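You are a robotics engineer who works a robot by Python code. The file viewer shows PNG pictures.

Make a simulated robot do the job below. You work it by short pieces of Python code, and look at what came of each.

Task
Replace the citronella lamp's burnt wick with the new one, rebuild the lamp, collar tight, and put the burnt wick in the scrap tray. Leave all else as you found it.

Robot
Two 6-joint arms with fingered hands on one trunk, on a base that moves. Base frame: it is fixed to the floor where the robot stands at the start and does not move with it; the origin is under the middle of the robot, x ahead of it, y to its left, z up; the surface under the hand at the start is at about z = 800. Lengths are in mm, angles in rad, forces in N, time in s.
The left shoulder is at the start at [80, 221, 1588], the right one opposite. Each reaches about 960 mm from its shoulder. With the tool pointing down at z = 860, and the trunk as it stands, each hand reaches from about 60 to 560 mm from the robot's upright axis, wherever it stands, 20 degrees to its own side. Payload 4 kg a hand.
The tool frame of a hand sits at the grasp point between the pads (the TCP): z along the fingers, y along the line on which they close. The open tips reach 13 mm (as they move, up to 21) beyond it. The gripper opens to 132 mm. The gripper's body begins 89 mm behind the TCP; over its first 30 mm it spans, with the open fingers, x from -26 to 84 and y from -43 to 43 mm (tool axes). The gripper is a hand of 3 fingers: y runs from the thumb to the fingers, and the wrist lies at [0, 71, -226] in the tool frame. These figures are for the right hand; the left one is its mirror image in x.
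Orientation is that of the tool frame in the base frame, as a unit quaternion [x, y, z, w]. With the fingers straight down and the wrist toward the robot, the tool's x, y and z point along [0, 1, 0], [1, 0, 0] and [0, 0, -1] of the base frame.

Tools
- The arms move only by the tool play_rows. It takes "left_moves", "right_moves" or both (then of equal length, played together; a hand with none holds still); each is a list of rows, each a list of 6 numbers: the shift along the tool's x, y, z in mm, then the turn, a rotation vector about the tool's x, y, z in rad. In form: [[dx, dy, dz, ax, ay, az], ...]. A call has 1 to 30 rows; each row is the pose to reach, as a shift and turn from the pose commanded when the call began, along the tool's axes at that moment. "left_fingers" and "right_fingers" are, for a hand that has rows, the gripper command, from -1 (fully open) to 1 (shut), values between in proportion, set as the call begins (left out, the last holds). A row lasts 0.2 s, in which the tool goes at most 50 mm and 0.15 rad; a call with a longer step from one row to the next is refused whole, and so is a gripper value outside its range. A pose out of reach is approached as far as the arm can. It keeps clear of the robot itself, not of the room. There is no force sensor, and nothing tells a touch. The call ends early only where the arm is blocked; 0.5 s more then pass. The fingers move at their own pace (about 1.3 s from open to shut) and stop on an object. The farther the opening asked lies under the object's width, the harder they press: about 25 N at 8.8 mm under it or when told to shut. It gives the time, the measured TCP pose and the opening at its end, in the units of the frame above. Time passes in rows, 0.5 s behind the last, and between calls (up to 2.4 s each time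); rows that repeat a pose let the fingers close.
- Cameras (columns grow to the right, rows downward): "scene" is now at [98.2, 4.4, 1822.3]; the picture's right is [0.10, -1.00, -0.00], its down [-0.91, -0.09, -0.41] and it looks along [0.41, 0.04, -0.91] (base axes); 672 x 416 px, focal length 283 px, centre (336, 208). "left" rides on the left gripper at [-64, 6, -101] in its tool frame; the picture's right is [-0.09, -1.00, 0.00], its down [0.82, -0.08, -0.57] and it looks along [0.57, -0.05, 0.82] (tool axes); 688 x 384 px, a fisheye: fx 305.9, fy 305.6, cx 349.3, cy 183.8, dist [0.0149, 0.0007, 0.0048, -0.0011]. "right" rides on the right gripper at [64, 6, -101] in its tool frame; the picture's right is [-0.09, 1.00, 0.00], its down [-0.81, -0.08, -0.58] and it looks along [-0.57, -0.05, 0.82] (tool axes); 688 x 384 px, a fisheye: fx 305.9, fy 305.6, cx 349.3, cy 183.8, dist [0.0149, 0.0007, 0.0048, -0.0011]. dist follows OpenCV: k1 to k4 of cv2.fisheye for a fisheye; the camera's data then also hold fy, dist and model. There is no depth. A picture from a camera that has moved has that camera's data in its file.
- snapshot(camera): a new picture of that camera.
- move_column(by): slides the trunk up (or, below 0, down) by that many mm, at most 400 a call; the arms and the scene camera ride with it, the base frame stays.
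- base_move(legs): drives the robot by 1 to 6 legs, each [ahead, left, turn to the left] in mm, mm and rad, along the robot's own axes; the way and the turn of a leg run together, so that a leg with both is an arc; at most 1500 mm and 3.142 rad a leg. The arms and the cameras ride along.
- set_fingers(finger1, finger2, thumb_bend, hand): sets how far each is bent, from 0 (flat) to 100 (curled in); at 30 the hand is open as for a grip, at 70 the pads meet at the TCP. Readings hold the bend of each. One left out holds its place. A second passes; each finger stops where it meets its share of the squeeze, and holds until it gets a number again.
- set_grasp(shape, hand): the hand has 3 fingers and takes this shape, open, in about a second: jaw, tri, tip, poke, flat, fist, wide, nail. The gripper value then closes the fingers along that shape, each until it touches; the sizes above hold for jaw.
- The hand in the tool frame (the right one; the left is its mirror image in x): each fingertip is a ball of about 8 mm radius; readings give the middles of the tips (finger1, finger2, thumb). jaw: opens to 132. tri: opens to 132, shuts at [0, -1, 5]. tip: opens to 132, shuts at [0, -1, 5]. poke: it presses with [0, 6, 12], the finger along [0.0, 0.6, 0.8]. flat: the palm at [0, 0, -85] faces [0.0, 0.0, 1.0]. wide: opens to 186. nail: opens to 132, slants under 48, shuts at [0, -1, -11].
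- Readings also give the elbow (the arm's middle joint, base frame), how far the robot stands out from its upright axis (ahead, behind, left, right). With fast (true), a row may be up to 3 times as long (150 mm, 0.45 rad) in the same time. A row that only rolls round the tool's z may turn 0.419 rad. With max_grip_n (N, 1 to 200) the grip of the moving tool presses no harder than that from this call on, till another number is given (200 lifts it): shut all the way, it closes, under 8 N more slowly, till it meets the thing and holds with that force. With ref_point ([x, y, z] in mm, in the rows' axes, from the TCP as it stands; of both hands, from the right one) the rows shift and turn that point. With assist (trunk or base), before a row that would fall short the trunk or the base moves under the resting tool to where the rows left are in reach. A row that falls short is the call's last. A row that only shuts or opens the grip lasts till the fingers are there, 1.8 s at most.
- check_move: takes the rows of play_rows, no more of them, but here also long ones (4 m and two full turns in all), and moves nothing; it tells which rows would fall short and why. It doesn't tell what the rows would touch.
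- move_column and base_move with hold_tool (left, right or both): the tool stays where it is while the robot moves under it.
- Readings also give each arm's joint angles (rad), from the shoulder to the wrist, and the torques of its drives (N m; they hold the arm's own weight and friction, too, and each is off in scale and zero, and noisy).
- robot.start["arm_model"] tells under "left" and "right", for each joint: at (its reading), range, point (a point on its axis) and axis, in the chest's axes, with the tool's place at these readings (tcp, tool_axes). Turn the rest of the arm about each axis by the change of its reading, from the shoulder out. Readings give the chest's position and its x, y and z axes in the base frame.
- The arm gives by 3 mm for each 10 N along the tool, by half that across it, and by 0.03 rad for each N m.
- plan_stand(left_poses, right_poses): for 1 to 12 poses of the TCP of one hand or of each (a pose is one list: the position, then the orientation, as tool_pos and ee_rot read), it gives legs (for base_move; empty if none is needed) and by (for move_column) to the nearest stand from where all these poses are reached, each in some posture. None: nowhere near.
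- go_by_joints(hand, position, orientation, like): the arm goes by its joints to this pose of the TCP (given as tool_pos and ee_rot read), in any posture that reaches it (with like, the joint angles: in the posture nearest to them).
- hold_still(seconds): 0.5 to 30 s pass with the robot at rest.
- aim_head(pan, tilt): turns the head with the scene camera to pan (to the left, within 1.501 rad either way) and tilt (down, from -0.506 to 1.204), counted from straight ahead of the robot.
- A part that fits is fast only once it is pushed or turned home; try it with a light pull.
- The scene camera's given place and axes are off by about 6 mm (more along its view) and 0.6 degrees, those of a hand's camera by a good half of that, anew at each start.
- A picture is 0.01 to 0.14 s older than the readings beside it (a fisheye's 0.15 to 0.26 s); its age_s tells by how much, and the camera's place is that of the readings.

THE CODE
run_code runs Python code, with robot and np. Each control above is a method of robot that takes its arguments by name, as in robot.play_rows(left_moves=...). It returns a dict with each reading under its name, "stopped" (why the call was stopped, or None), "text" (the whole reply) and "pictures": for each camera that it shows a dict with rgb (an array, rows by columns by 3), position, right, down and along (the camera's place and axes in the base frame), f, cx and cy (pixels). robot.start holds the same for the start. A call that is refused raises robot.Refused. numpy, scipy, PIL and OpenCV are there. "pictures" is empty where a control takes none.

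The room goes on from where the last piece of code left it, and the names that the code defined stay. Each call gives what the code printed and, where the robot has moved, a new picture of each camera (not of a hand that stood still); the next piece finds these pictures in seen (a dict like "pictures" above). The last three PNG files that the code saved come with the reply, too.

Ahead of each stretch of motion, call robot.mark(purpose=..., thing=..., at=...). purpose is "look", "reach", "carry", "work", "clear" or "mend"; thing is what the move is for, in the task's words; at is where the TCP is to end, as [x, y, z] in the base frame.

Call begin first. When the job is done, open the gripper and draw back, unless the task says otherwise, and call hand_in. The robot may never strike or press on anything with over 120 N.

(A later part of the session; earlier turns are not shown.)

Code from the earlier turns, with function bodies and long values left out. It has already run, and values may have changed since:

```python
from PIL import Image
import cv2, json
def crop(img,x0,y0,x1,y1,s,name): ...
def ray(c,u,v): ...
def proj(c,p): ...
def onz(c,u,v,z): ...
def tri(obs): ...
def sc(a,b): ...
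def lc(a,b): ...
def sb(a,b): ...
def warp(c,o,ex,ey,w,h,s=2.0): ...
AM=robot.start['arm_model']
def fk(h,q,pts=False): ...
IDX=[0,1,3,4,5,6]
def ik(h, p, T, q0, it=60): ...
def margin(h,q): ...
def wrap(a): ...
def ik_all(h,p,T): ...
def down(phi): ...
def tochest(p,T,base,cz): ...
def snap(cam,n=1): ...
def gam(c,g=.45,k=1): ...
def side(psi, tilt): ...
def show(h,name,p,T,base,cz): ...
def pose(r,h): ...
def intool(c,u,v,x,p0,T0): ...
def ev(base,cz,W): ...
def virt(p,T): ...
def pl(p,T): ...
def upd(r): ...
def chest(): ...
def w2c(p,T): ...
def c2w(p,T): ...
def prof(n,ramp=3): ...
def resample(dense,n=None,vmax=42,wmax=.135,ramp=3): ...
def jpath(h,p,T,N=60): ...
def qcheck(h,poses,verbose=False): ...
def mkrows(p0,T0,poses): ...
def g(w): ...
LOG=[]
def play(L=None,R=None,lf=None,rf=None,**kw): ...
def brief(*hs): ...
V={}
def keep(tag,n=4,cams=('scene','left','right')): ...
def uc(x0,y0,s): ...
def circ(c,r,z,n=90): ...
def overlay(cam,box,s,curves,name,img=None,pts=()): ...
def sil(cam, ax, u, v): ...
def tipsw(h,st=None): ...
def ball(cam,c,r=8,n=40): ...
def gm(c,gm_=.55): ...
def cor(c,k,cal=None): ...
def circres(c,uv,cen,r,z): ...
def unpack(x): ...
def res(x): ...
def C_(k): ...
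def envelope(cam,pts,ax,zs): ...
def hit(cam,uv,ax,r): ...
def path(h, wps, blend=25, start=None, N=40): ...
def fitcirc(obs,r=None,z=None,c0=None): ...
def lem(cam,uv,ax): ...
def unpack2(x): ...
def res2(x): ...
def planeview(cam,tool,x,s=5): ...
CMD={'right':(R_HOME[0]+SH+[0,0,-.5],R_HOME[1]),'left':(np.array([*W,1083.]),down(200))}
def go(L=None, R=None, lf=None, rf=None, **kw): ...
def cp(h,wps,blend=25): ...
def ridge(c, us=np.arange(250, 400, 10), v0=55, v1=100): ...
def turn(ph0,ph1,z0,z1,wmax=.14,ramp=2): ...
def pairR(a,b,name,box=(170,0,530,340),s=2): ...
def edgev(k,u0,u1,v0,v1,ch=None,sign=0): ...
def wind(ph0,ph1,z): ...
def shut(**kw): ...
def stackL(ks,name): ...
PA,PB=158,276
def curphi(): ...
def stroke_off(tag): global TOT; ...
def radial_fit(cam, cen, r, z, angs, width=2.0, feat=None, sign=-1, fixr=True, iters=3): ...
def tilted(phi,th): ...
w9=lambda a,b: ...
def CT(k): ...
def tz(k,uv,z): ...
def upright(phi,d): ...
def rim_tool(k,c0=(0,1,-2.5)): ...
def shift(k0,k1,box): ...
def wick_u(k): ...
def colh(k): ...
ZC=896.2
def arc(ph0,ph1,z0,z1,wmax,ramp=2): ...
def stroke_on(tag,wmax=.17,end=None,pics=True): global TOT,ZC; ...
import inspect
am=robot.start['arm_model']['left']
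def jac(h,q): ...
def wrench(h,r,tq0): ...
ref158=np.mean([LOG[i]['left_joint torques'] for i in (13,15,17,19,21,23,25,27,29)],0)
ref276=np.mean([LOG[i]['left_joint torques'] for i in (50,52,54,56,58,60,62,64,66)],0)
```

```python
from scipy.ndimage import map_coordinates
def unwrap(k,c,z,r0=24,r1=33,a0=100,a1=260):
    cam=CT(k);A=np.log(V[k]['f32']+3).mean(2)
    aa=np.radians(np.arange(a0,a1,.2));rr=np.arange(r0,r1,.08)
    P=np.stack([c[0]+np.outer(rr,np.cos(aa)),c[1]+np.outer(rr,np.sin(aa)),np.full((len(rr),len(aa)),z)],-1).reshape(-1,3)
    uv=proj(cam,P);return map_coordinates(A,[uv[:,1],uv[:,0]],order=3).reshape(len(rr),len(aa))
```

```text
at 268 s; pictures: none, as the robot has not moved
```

```python
from scipy.ndimage import gaussian_filter1d
rows=[]
def facet(k):
    x,e,n=rim_tool(k,(-4.5,1,-2.5) if k in('61l','62l') else (0,1,-2.5))
    U=unwrap(k,x[:2],x[2]);aa=np.arange(100,260,.2)
    H=U-gaussian_filter1d(U,40,axis=1)
    z=(H*np.exp(-1j*24*np.radians(aa))*np.hanning(len(aa))).sum(1)
    rr=np.arange(24,33,.08)
    out=[]
    for r0,r1 in((26.6,27.4),(29.6,30.6)):
        m=(rr>r0)&(rr<r1);zz=z[m].mean();out.append((round(-np.degrees(np.angle(zz))/24%15,1),round(abs(zz),1)))
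    T=V[k]['tool'][1];phi=np.degrees(np.arctan2(T[1,1],T[0,1]))%360
    print(k,np.round(x,1),e,'phi %.1f'%phi,out)
    return U
for k in ('57al','57l','58ol','58al','58l','59ol','59al','59l','60l','62l'):
    U=facet(k);U=(U-U.min())/(U.max()-U.min());rows.append((U*255).astype(np.uint8))
Image.fromarray(np.vstack(rows)).resize((1600,len(rows)*113),Image.BICUBIC).save('a.png')
```

```text
57al [ 1.9 -0.8  1.2 29.9] 0.4 phi 276.1 [(np.float64(3.2), np.float64(10.2)), (np.float64(13.6), np.float64(11.2))]
57l [ 1.   0.6 -0.9 29.9] 0.5 phi 157.7 [(np.float64(1.4), np.float64(23.7)), (np.float64(13.9), np.float64(22.7))]
58ol [ 3.  -1.1  1.  29.9] 0.36 phi 276.1 [(np.float64(0.1), np.float64(15.8)), (np.float64(10.8), np.float64(14.7))]
58al [ 2.9 -0.7 -0.2 29.9] 0.38 phi 276.1 [(np.float64(1.2), np.float64(13.8)), (np.float64(11.9), np.float64(11.3))]
58l [ 2.7  0.1  0.2 29.9] 0.62 phi 158.2 [(np.float64(0.9), np.float64(15.8)), (np.float64(11.0), np.float64(5.4))]
59ol [ 1.6 -1.3  0.8 29.9] 0.34 phi 276.0 [(np.float64(13.4), np.float64(15.1)), (np.float64(10.0), np.float64(12.3))]
59al [ 2.   0.3 -0.8 29.9] 0.36 phi 276.1 [(np.float64(13.7), np.float64(12.4)), (np.float64(10.2), np.float64(14.6))]
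59l [ 1.7  0.8 -1.2 29.9] 0.51 phi 231.2 [(np.float64(0.3), np.float64(18.9)), (np.float64(11.3), np.float64(7.9))]
60l [ 2.   0.6  0.5 29.9] 0.42 phi 199.4 [(np.float64(14.1), np.float64(7.8)), (np.float64(10.0), np.float64(10.9))]
62l [-3.4  0.2 -1.6 29.9] 0.72 phi 158.9 [(np.float64(0.4), np.float64(17.9)), (np.float64(11.5), np.float64(11.6))]
at 268 s; pictures: a.png
```

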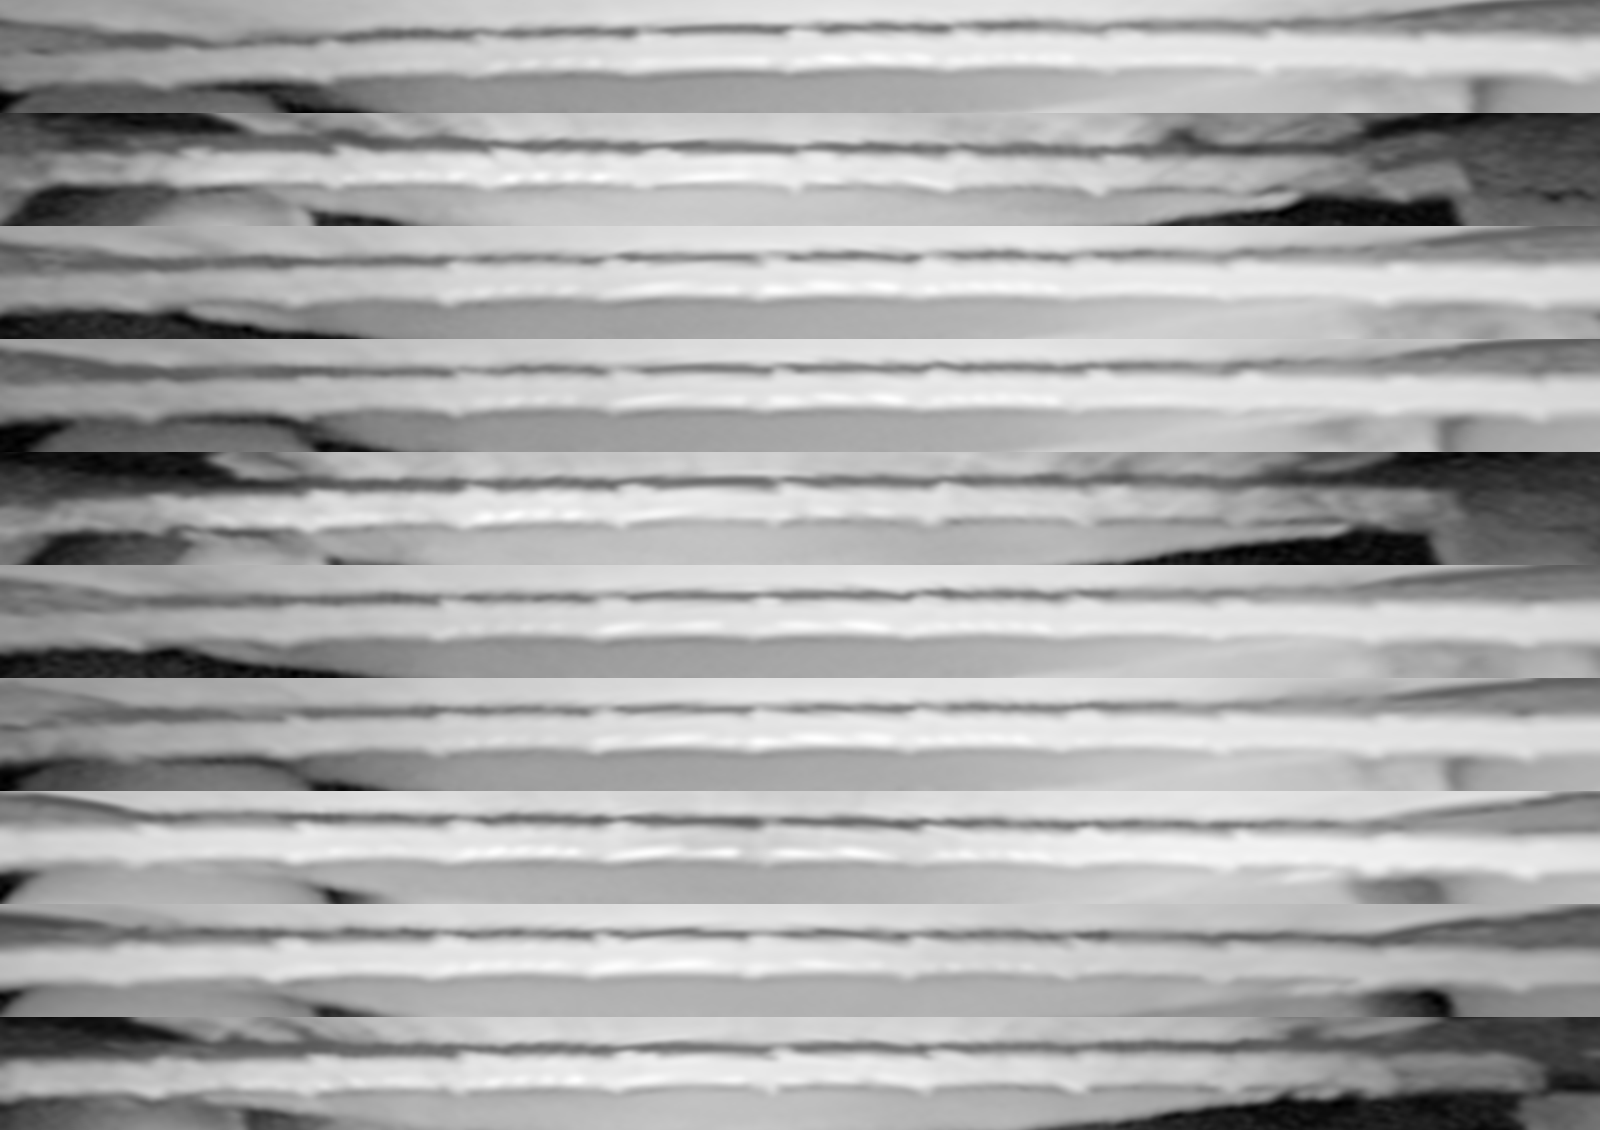

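```python
robot.mark(purpose="work", thing="collar", at=[623.2,-239.1,892.5])
first=arc(PA,PA,ZC,ZC,1)[-1]
go([first]*2+arc(PA,226,ZC,ZC,.27),lf=g(76));keep('63o',3,('left','right'));colh('63or')
shut();keep('63a',3,('left','right'));brief('left')
r=go(arc(226,204,ZC,ZC-.8,.07));brief();print(r['stopped'])
keep('63',3,('left','right'))
rows=[]
for k in ('63ol','63al','63l'):
    x,e,n=rim_tool(k,(-3,1,-1) if k=='63l' else (1,0,-1));print(x)
    U=unwrap(k,x[:2],x[2]);U=(U-U.min())/(U.max()-U.min());rows.append((U*255).astype(np.uint8));facet(k)
Image.fromarray(np.vstack(rows)).resize((1600,len(rows)*113),Image.BICUBIC).save('c.png')
pairR('63or','63r','a.png')
pairR('63al','63l','b.png',box=(220,60,480,260),s=3)
```

```text
left off aim [ 1.6  -2.22  0.34] rot deg [-0.11  0.04  0.21]
63or rim 34.29 boss 106.31 fount edge 327.74
left [ 623.6 -240.7  892.6] z [-0.002, -0.004, -1.0] phi 226.0 w 49.8 tips [[-12.1, 31.1, 5.2], [12.1, 29.8, 5.2], [-0.3, -36.6, 2.9]] 
   q [-0.97, 0.574, 0.0, 1.031, -0.691, -1.529, -1.672] tq [-1.29, 20.84, -0.7, 8.86, -0.2, -0.25, 0.07]
t 272.0 chest [110.9, -168.6, 1439.5] [109.4, -163.6, 0.306]
left off aim [ 2.77 -5.02  1.74] rot deg [-0.25  0.03  1.07]
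left [ 626.  -244.1  894.1] z [-0.0, -0.004, -1.0] phi 205.1 w 48.4 tips [[-11.8, 32.7, 5.5], [12.3, 26.9, 5.5], [0.5, -34.8, 3.7]] 
   q [-0.962, 0.501, 0.0, 1.154, -0.625, -1.333, -1.995] tq [3.18, 14.89, -0.76, 7.67, -1.39, -1.53, -1.48]
right [ 621.7 -247.3  833.6] z [0.689, 0.695, -0.206] phi 315.2 w 122.3 tips [[11.9, 62.8, 6.7], [-11.7, 64.0, 6.0], [0.3, -76.0, 3.2]] 
   q [0.665, -0.129, 0.0, 1.255, 1.302, -1.758, -0.356] tq [1.71, 6.35, -0.27, 5.29, -0.32, 1.06, 0.09]
t 274.0 chest [110.6, -169.8, 1440.5] [109.4, -163.6, 0.306]
None
[ 1.87 -1.57  0.93 29.9 ]
63ol [ 1.8 -1.5  0.9 29.9] 0.51 phi 226.2 [(np.float64(7.3), np.float64(12.6)), (np.float64(2.6), np.float64(7.6))]
[ 2.1  -1.31 -0.05 29.9 ]
63al [ 2.1 -1.3 -0.1 29.9] 0.47 phi 226.0 [(np.float64(7.1), np.float64(13.7)), (np.float64(3.2), np.float64(8.3))]
[-3.81 -0.54  1.38 29.9 ]
63l [-2.3 -0.1 -3.6 29.9] 0.9 phi 205.1 [(np.float64(7.4), np.float64(5.5)), (np.float64(4.5), np.float64(5.4))]
at 274 s; pictures: scene, left, c.png, a.png, b.png
```

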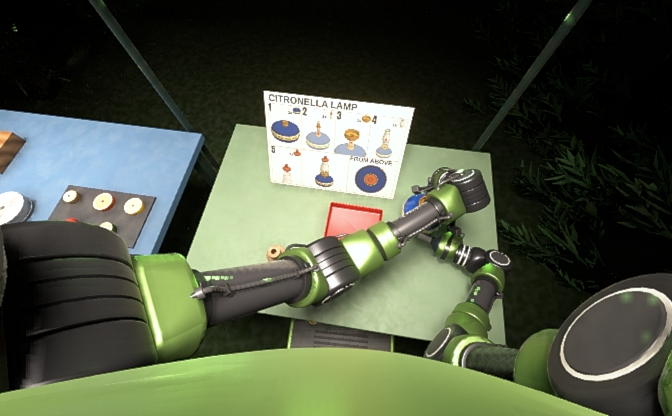

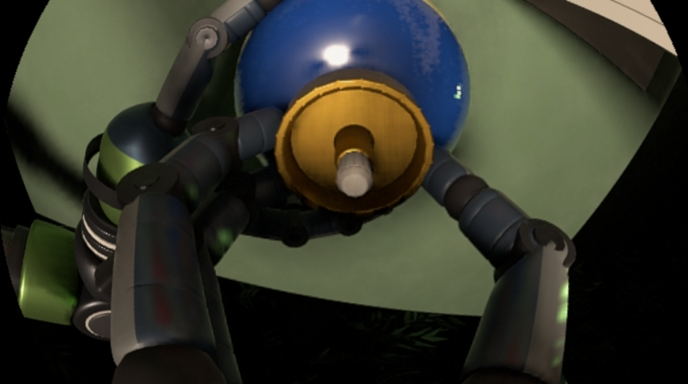

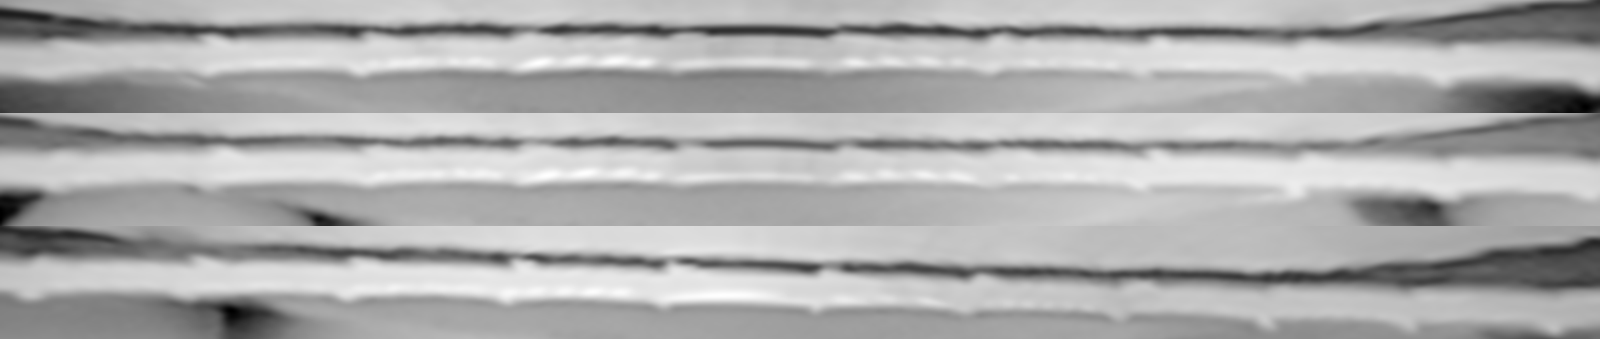

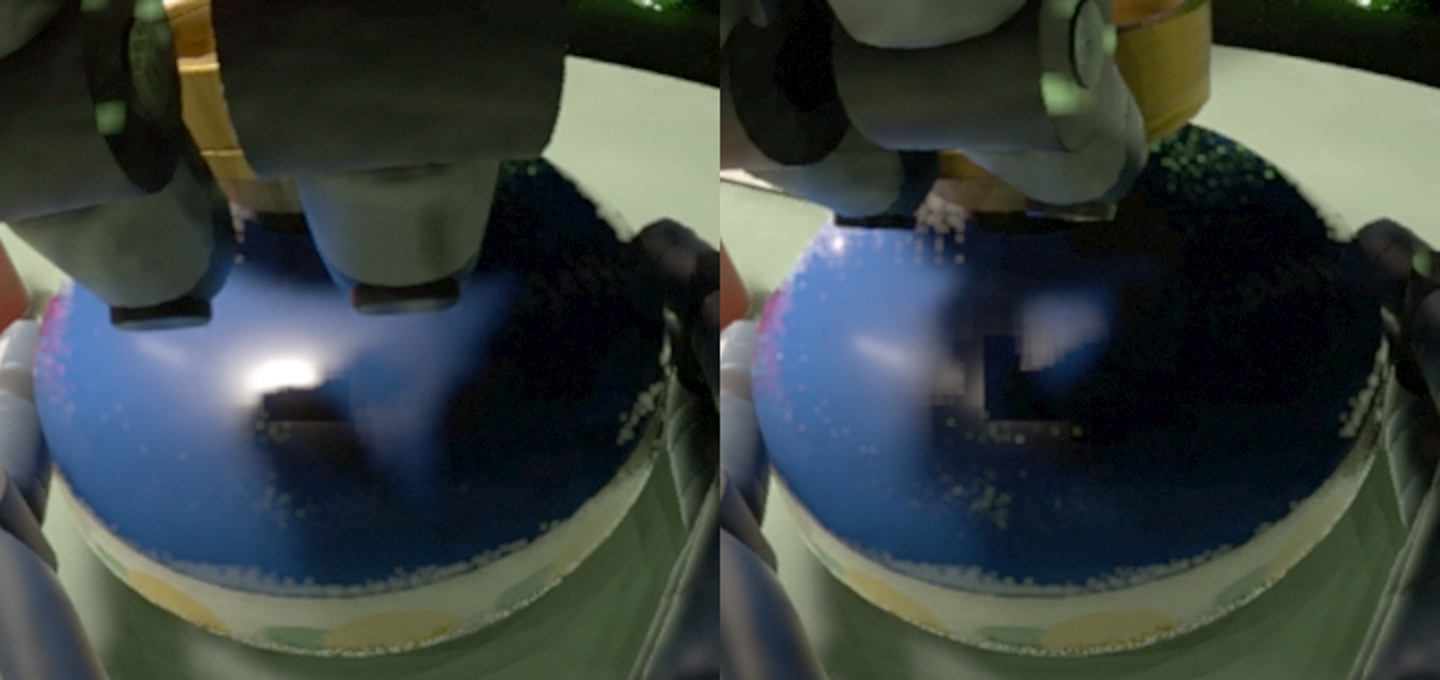

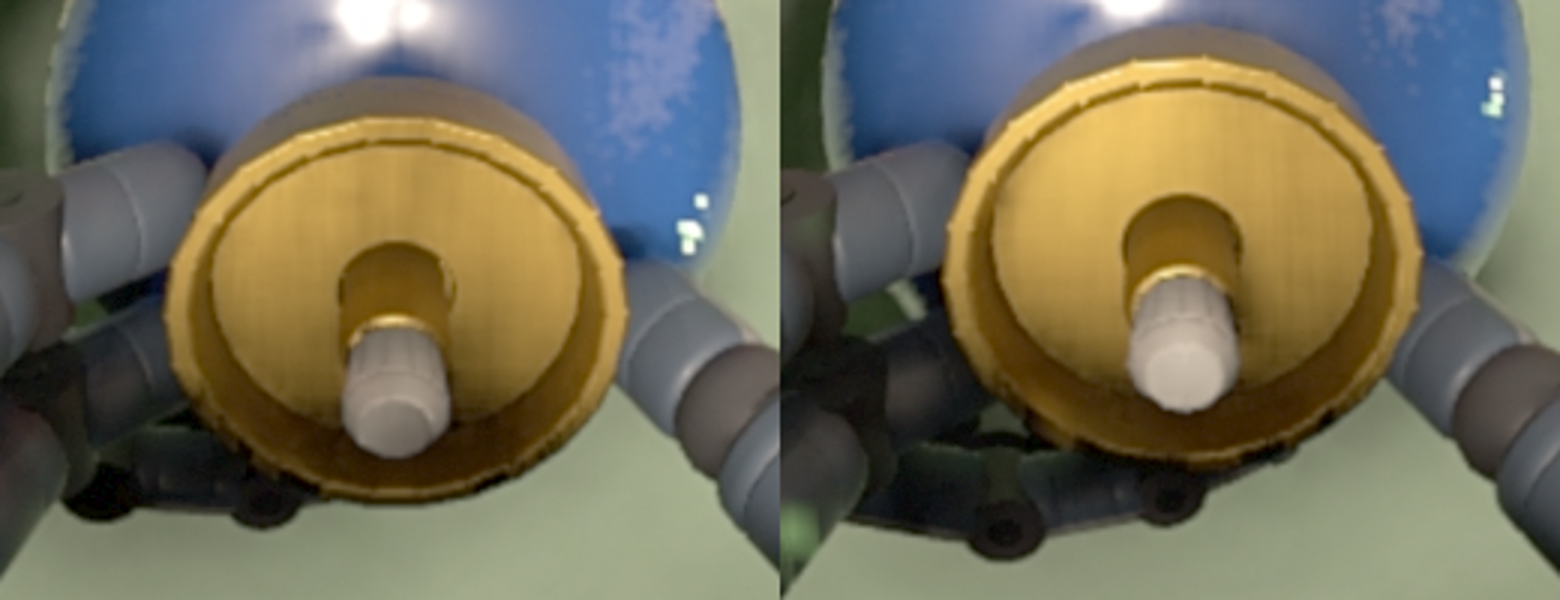

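```python
print(wrench('left',LOG[-1],[-1.2,19.1,-1.1,8.5,-0.07,0.1,0.08]))
def facet2(k,c0):
    cam=CT(k);F=np.log(cam['f32'][...,0]+8)-np.log(cam['f32'][...,2]+8)
    x,e,n=radial_fit(cam,c0[:2],29.9,c0[2],np.r_[np.arange(0,360,4)],1.8,feat=F)
    U=unwrap(k,x[:2],x[2]);aa=np.arange(100,260,.2)
    H=U-gaussian_filter1d(U,40,axis=1)
    z=(H*np.exp(-1j*24*np.radians(aa))*np.hanning(len(aa))).sum(1);rr=np.arange(24,33,.08)
    T=V[k]['tool'][1];phi=np.degrees(np.arctan2(T[1,1],T[0,1]))%360
    print(k,np.round(x,1),e,n,'phi %.1f'%phi)
    return x,U
ims=[]
for k,c0 in (('63al',(2,-1.3,0)),('63l',(-4.5,-1.8,0)),('62l',(-3.4,0,0))):
    x,U=facet2(k,c0)
    a=np.radians(np.arange(0,360,15)+2.5);P=np.c_[x[0]+29.9*np.cos(a),x[1]+29.9*np.sin(a),np.full(24,x[2])]
    ims.append(overlay(CT(k),(260,65,445,235),4,[circ(x[:2],29.9,x[2])],None,gm(V[k],.5)))
Image.fromarray(np.hstack(ims[:2])).save('a.png');Image.fromarray(ims[2]).save('b.png')
```

```text
(array([-6. , 14.5,  4. ]), array([-1.07, -0.26, -1.09]))
63al [ 1.  -1.3 -2.5 29.9] 0.19 87 phi 226.0
63l [-6.  -1.4 -2.7 29.9] 0.24 85 phi 205.1
62l [-3.9  0.6 -3.2 29.9] 0.17 83 phi 158.9
at 274 s; pictures: a.png, b.png
```

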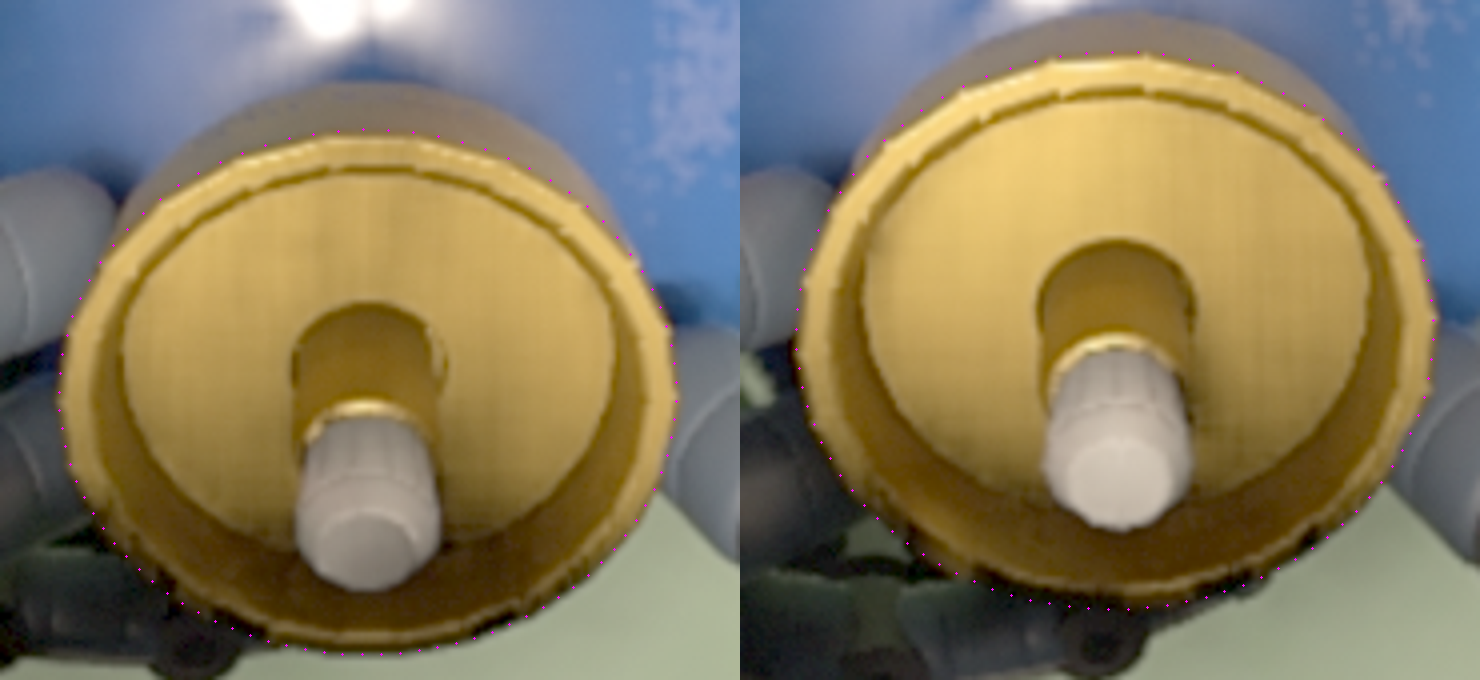

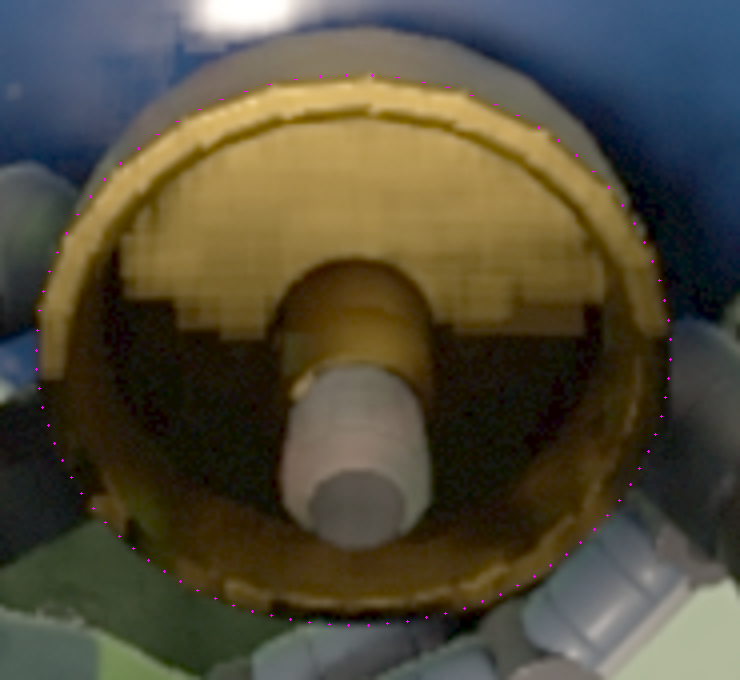

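```python
robot.mark(purpose="clear", thing="collar", at=[623.2,-239.2,894])
p=arc(204,204,ZC,ZC,1)[-1]
r=go([(p[0]+[0,0,.5],p[1]),(p[0]+[0,0,1.2],p[1])],lf=g(78))
keep('64',4,('left','right'));brief();colh('64r')
def facet3(k,c0):
    x,U=facet2(k,c0);aa=np.arange(100,260,.2)
    H=U-gaussian_filter1d(U,40,axis=1)
    z=(H*np.exp(-1j*24*np.radians(aa))*np.hanning(len(aa))).sum(1);rr=np.arange(24,33,.08)
    T=V[k]['tool'][1];phi=np.degrees(np.arctan2(T[1,1],T[0,1]))%360
    o=[]
    for r0,r1 in((25.8,26.6),(29.2,30.2)):
        m=(rr>r0)&(rr<r1);zz=z[m].mean();a=-np.degrees(np.angle(zz))/24%15;o.append((round(float((phi-a)%15),1),round(float(abs(zz)),1)))
    print('   world phase',o);U=(U-U.min())/(U.max()-U.min());return (U*255).astype(np.uint8)
rows=[facet3(k,c0) for k,c0 in (('62l',(-3.9,.6,-3)),('63ol',(1,-1.3,-2)),('63al',(1,-1.3,-2.5)),('63l',(-6,-1.4,-2.7)),('64l',(1,-1.3,-1)))]
Image.fromarray(np.vstack(rows)).resize((1600,len(rows)*113),Image.BICUBIC).save('c.png')
pairR('63or','64r','a.png')
```

```text
left off aim [ 1.47 -1.22  0.04] rot deg [0.12 0.19 0.08]
left [ 624.7 -240.3  894.4] z [-0.003, 0.002, -1.0] phi 204.1 w 79.1 tips [[-12.3, 45.4, 5.3], [12.2, 47.6, 5.5], [-0.2, -49.0, 4.5]] 
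   q [-0.958, 0.494, 0.0, 1.168, -0.621, -1.335, -2.021] tq [-0.86, 19.1, -1.21, 8.44, 0.04, 0.13, 0.02]
right [ 621.8 -247.2  833.5] z [0.685, 0.698, -0.21] phi 315.5 w 122.3 tips [[11.9, 62.8, 6.7], [-11.7, 64.0, 6.0], [0.3, -76.0, 3.2]] 
   q [0.668, -0.124, 0.0, 1.248, 1.3, -1.765, -0.356] tq [0.56, 5.46, -0.8, 5.26, -0.15, 0.39, -0.13]
t 275.1 chest [111.0, -167.8, 1441.2] [109.4, -163.4, 0.306]
64r rim 6.54 boss 90.39 fount edge 327.31
62l [-4.   0.5 -3.5 29.9] 0.19 81 phi 158.9
   world phase [(11.3, 27.3), (11.9, 27.0)]
63ol [ 0.8 -1.6 -1.5 29.9] 0.27 86 phi 226.2
   world phase [(12.7, 21.1), (14.0, 11.4)]
63al [ 1.  -1.3 -2.5 29.9] 0.18 87 phi 226.0
   world phase [(12.5, 23.9), (13.1, 12.6)]
63l [-6.  -1.3 -3.  29.9] 0.18 80 phi 205.1
   world phase [(10.0, 17.6), (11.0, 16.0)]
64l [-1.1 -1.1 -1.6 29.9] 0.18 87 phi 204.1
   world phase [(11.4, 18.5), (12.2, 17.5)]
at 275 s; pictures: scene, left, c.png, a.png
```

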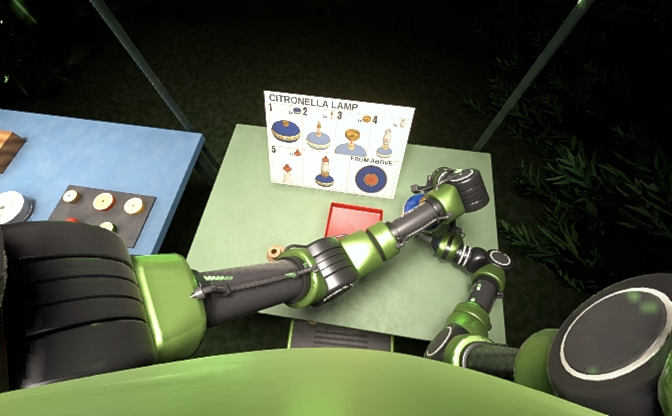

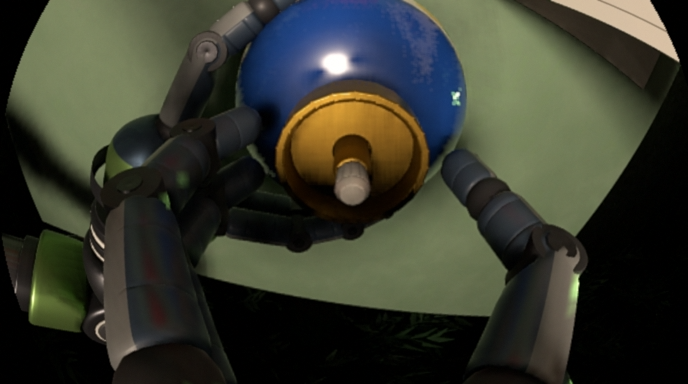

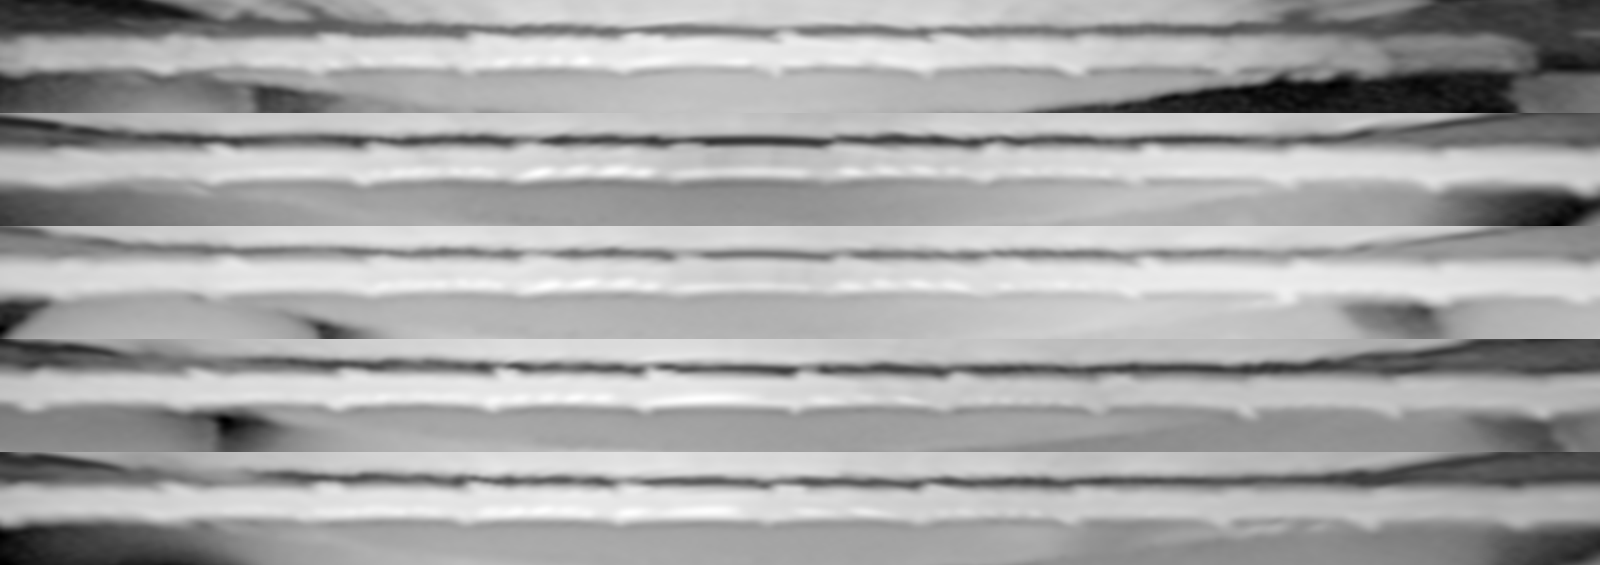

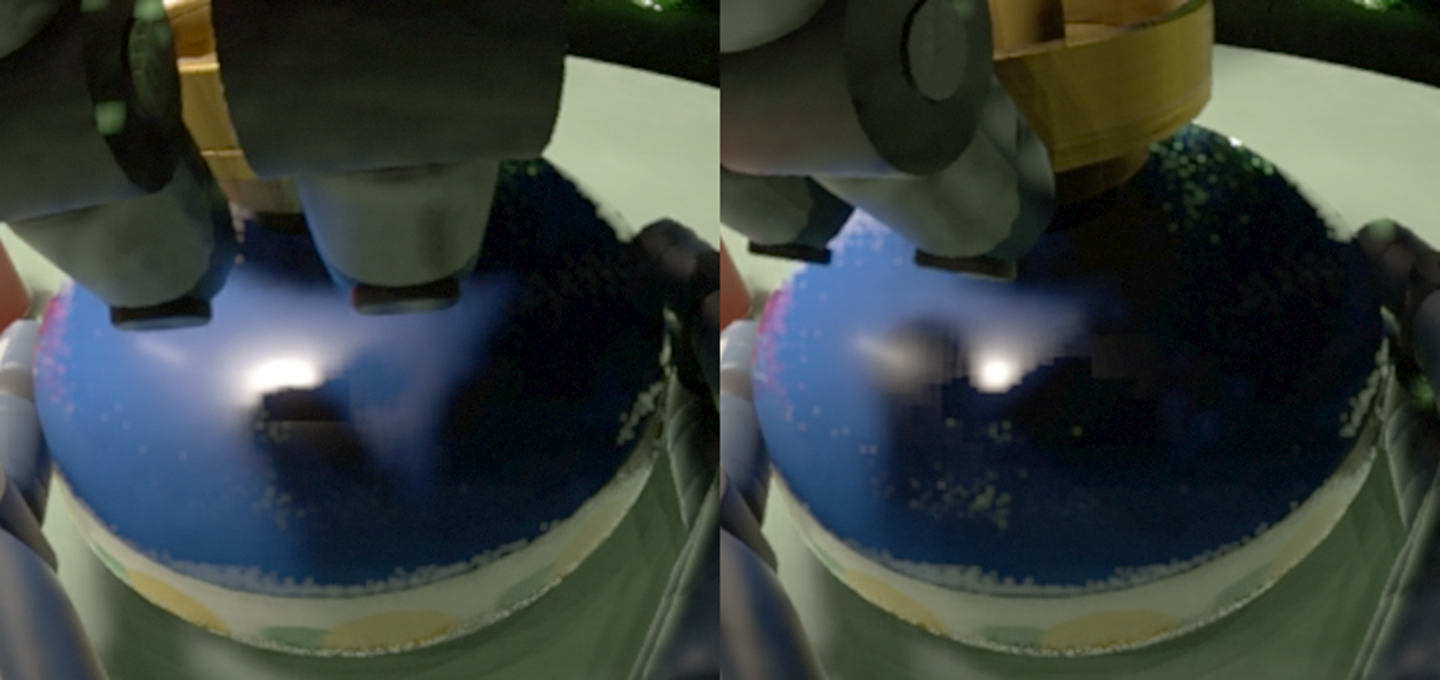

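```python
print(list(V.keys())[:40])
im=np.vstack([np.hstack([gm(V[a],.6),gm(V[b],.6)]) for a,b in (('6l','7l'),('7r','8r'),('5l','8l'))])
Image.fromarray(im).save('a.png')
s=snap('scene',6);V['65s']=s
Image.fromarray(s['rgb'][85:205,255:425]).resize((170*8,120*8),Image.BICUBIC).save('b.png')
```

```text
['1s', '1l', '1r', '2s', '2l', '2r', '0s', '0l', '0r', '3l', '3r', '4l', '4r', '5s', '5l', '5r', '6l', '6r', '7l', '7r', '8l', '8r', '9s', '9l', '9r', '10l', '11l', '11r', '12l', '12r', '13l', '13r', '14l', '14r', '15l', '15r', '16l', '16r', '17l', '17r']
at 275 s; pictures: a.png, b.png
```

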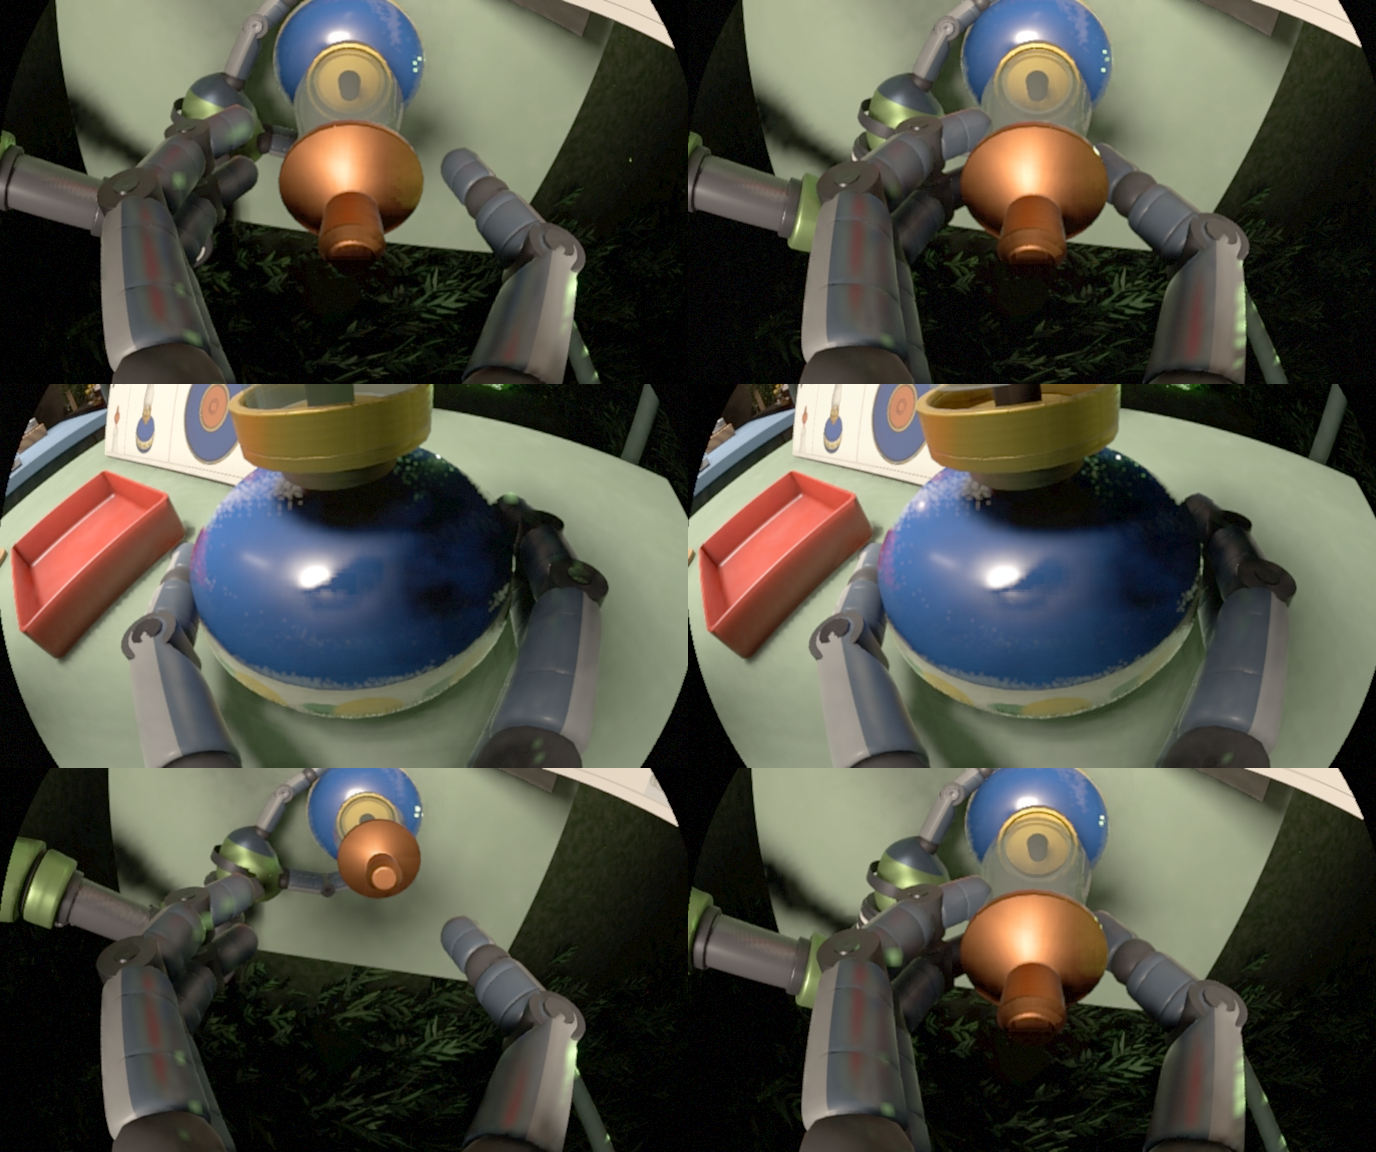

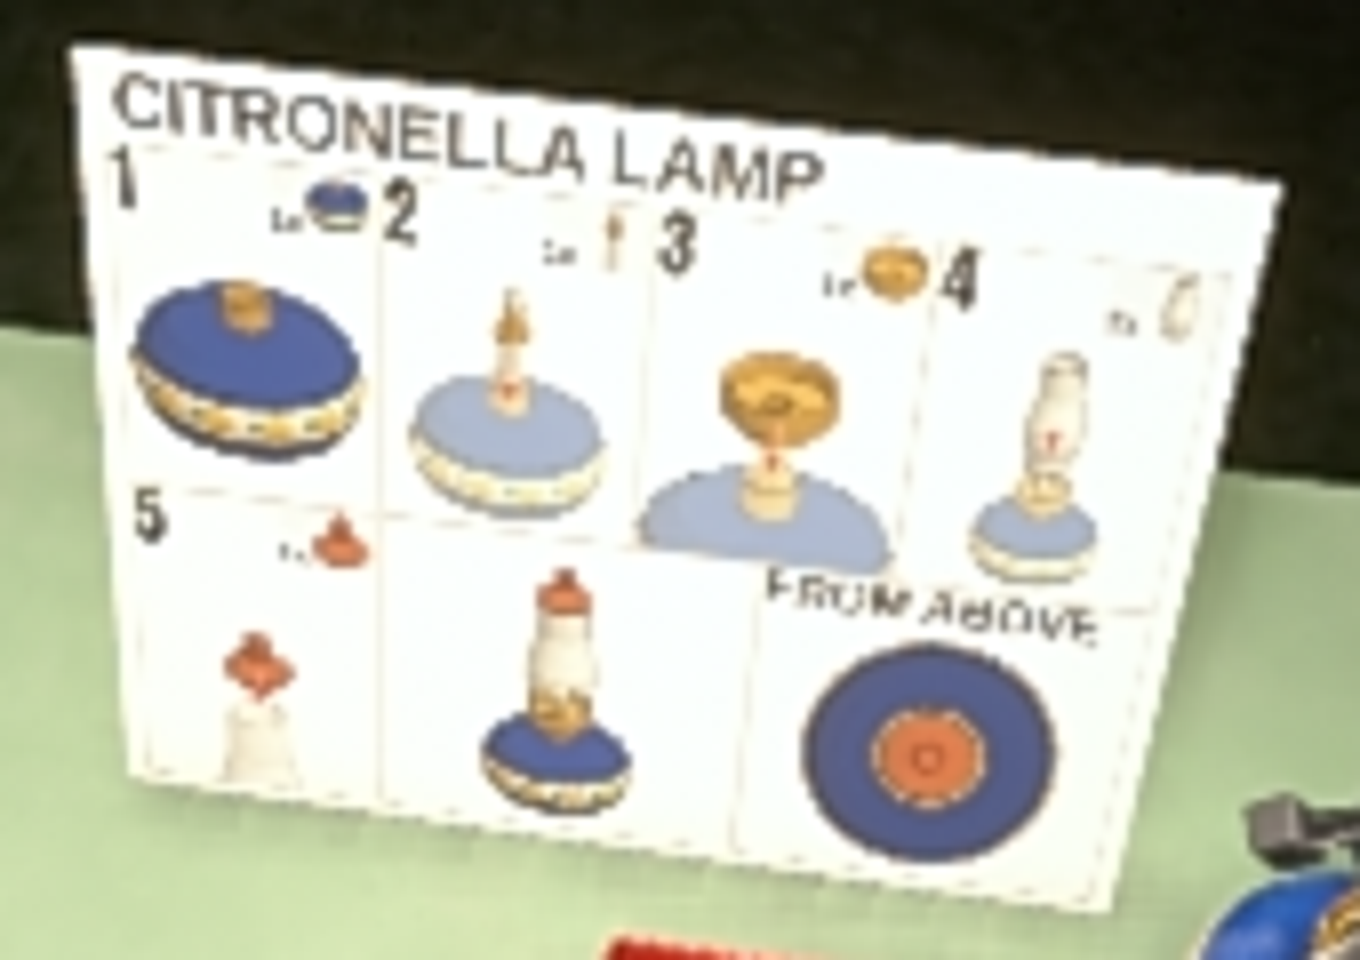

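```python
p0=CMD['left'][0].copy()
W=[(np.r_[p0[:2],965.],down(204)),(np.array([500.,-170,1005]),down(202)),(np.array([362.,-92,1005]),down(200)),(np.array([362.,-92,985]),down(200))]
D=cp('left',W,35);P=resample(D,vmax=38,wmax=.12,ramp=3)
print(len(P),qcheck('left',P));print([np.round(p[0]).tolist() for p in P])
print(robot.check_move(left_moves=mkrows(*CMD['left'],P))['text'][:400])
```

```text
13 0.19375527536236437
[[623.0, -239.0, 904.0], [623.0, -239.0, 923.0], [620.0, -237.0, 950.0], [596.0, -224.0, 974.0], [564.0, -206.0, 984.0], [532.0, -188.0, 994.0], [500.0, -170.0, 1003.0], [468.0, -152.0, 1005.0], [435.0, -133.0, 1005.0], [402.0, -115.0, 1005.0], [377.0, -101.0, 1003.0], [364.0, -93.0, 994.0], [362.0, -92.0, 985.0]]
every row is in reach
left fingertips at the last pose, as now bent (base frame): [[316.0, -98.0, 980.0], [323.0, -122.0, 980.0], [410.0, -77.0, 981.0]]
at 275 s; pictures: scene
```

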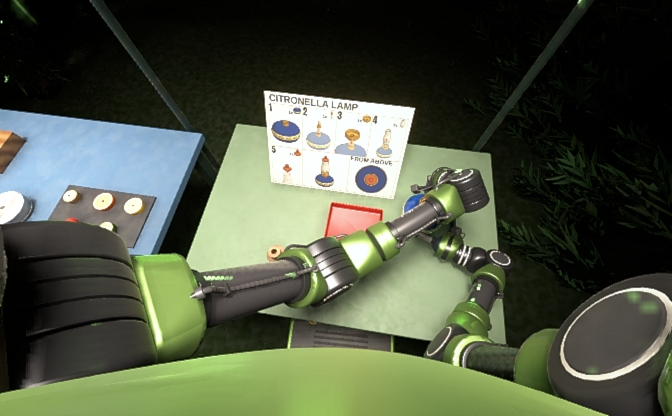

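```python
robot.mark(purpose="reach", thing="chimney", at=[362,-92,906])
r=go(P);print(r['stopped']);keep('66',4);brief('left');colh('66r')
ims=[overlay(C_('66l'),(230,0,480,200),4,[circ((362.6,-93.7),27,923.5),circ((362.6,-93.7),25,797.5)],None,gm(V['66l'],.6))]
Image.fromarray(ims[0]).save('a.png')
pairR('7r','66r','b.png',box=(150,0,540,345),s=2)
```

```text
left off aim [ 0.3 -2.6  0.7] rot deg [-0.07 -0.09 -0.05]
None
left [362.3 -94.6 985.7] z [0.002, -0.001, -1.0] phi 200.0 w 79.2 tips [[-12.1, 46.6, 5.0], [11.4, 47.6, 5.6], [-0.2, -47.6, 4.3]] 
   q [-1.115, -0.248, 0.0, 2.358, -0.642, -1.744, -2.217] tq [-0.55, 4.05, -1.3, 7.47, 0.12, 0.09, 0.02]
t 279.0 chest [109.1, -167.6, 1439.6] [109.4, -163.6, 0.306]
66r rim 34.25 boss 105.33 fount edge 327.44
at 279 s; pictures: scene, left, a.png, b.png
```

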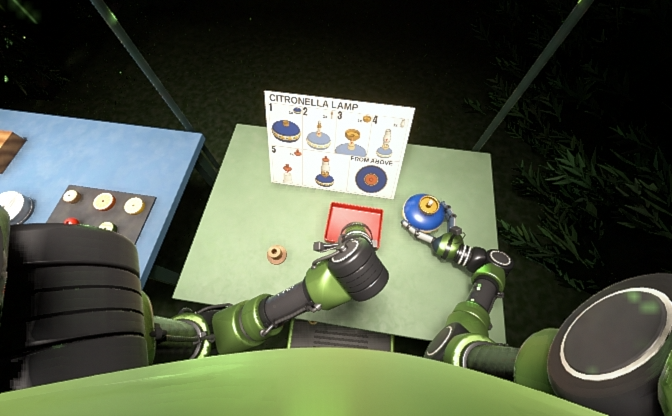

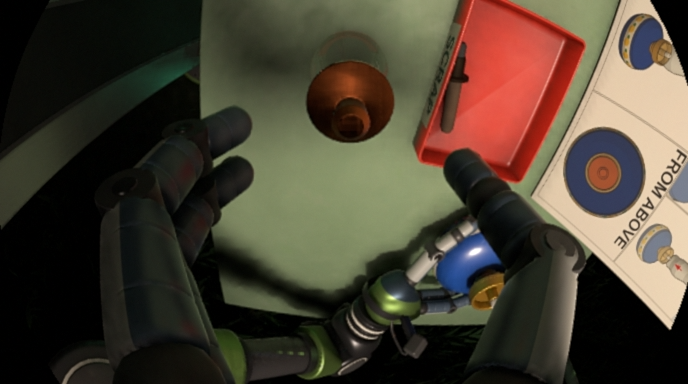

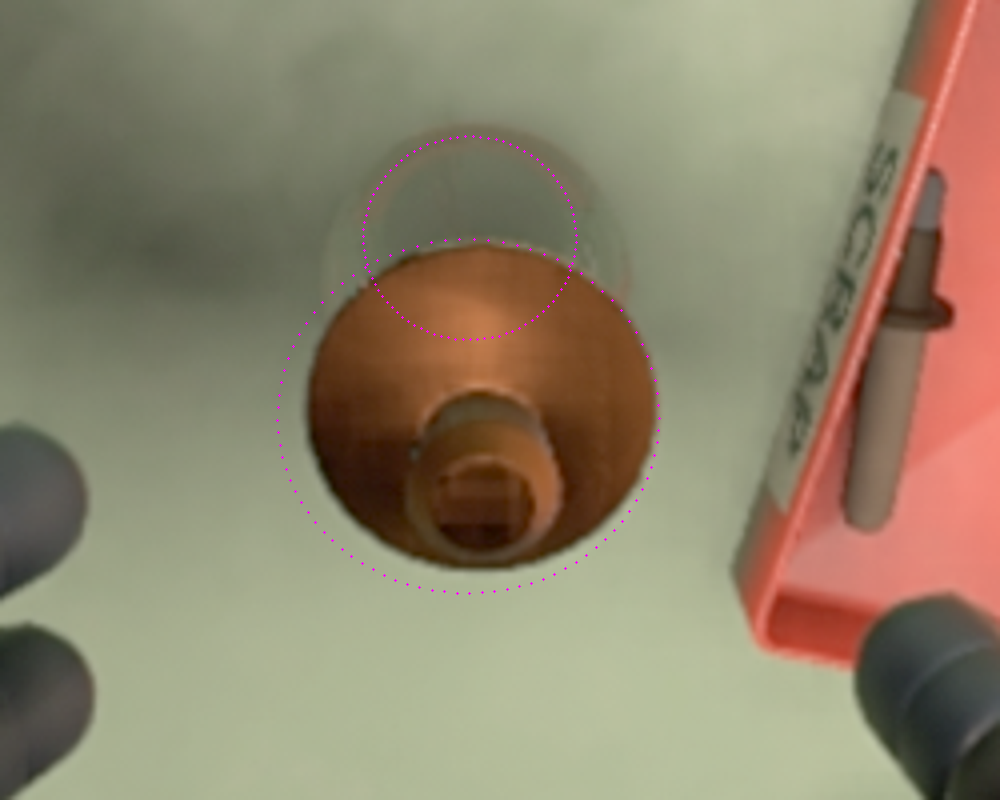

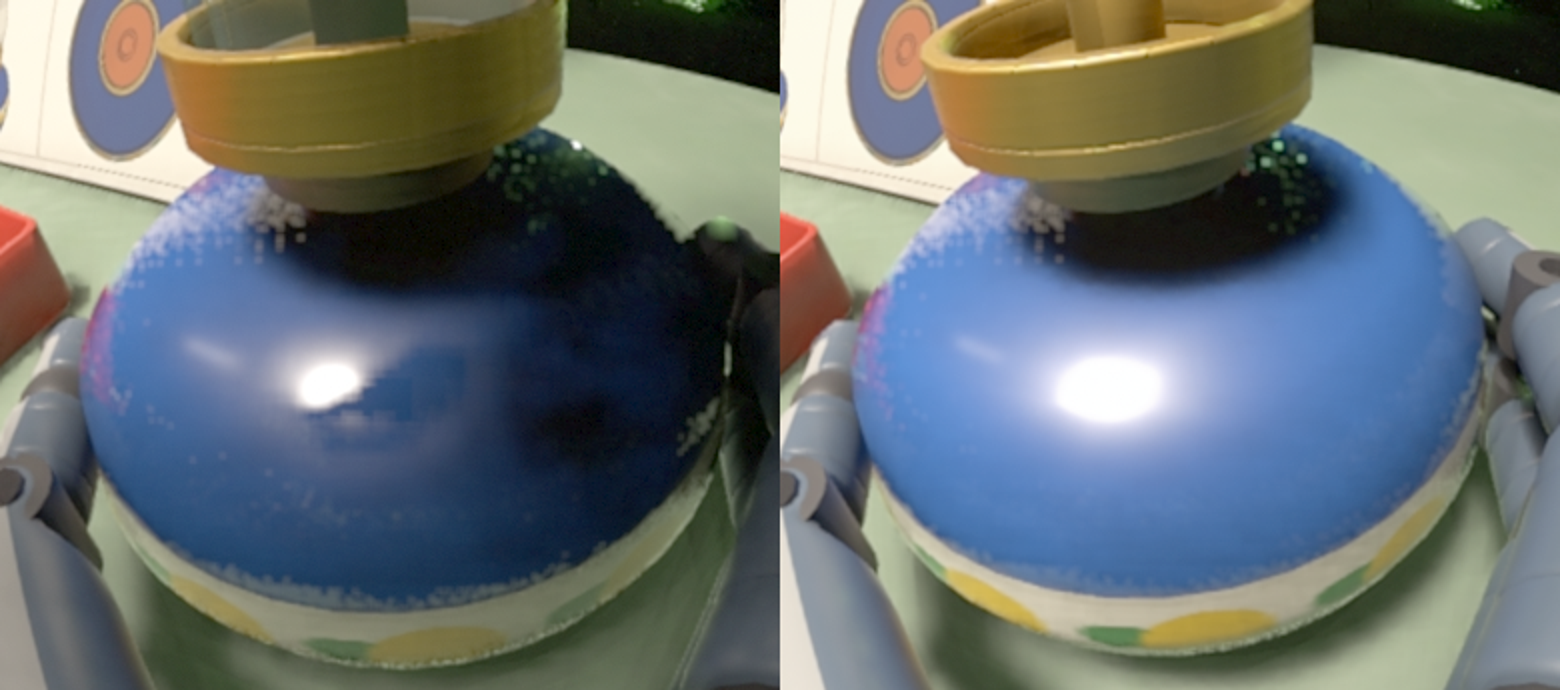

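```python
def brim(k,c0,r=24.8,w=2.5,fixr=True):
    cam=CT(k);F=np.log(cam['f32'][...,0]+4)-np.log(cam['f32'][...,1]+4)
    angs=np.r_[np.arange(50,311,5)]
    x,e,n=radial_fit(cam,c0[:2],r,c0[2],angs,w,feat=F,fixr=fixr);print(k,np.round(x,2),e,n);return x
for k in ('6l','7l','8l','9l'): brim(k,(0,-.5,-17.5))
x=brim('66l',(-1,-1.5,62))
p,T=V['66l']['tool'];print(p+T@x[:3], T.T@[0,0,-1])
for k in ('7l','8l','9l'): print(k,V[k]['tool'][0])
Image.fromarray(np.hstack([overlay(CT('66l'),(270,10,430,170),5,[circ(x[:2],24.8,x[2])],None,gm(V['66l'],.6)),overlay(CT('7l'),(270,110,430,270),5,[circ(brim('7l',(0,-.5,-17.5))[:2],24.8,brim('7l',(0,-.5,-17.5))[2])],None,gm(V['7l'],.6))])).save('a.png')
```

```text
6l [ -0.89  -0.79 -16.2   24.8 ] 0.12 53
7l [ -1.8    0.97 -19.51  24.8 ] 0.38 53
8l [ -2.06   1.07 -19.41  24.8 ] 0.29 53
9l [ -1.38   1.31 -18.46  24.8 ] 0.21 53
66l [-1.71 -0.87 65.93 24.8 ] 0.11 53
[362.64 -92.77 919.77] [-0.  0.  1.]
7l [ 626.4 -244.9  994.5]
8l [ 625.2 -244.7 1011. ]
9l [362.6 -93.7 906.7]
7l [ -1.8    0.97 -19.51  24.8 ] 0.38 53
7l [ -1.8    0.97 -19.51  24.8 ] 0.38 53
at 279 s; pictures: a.png
```

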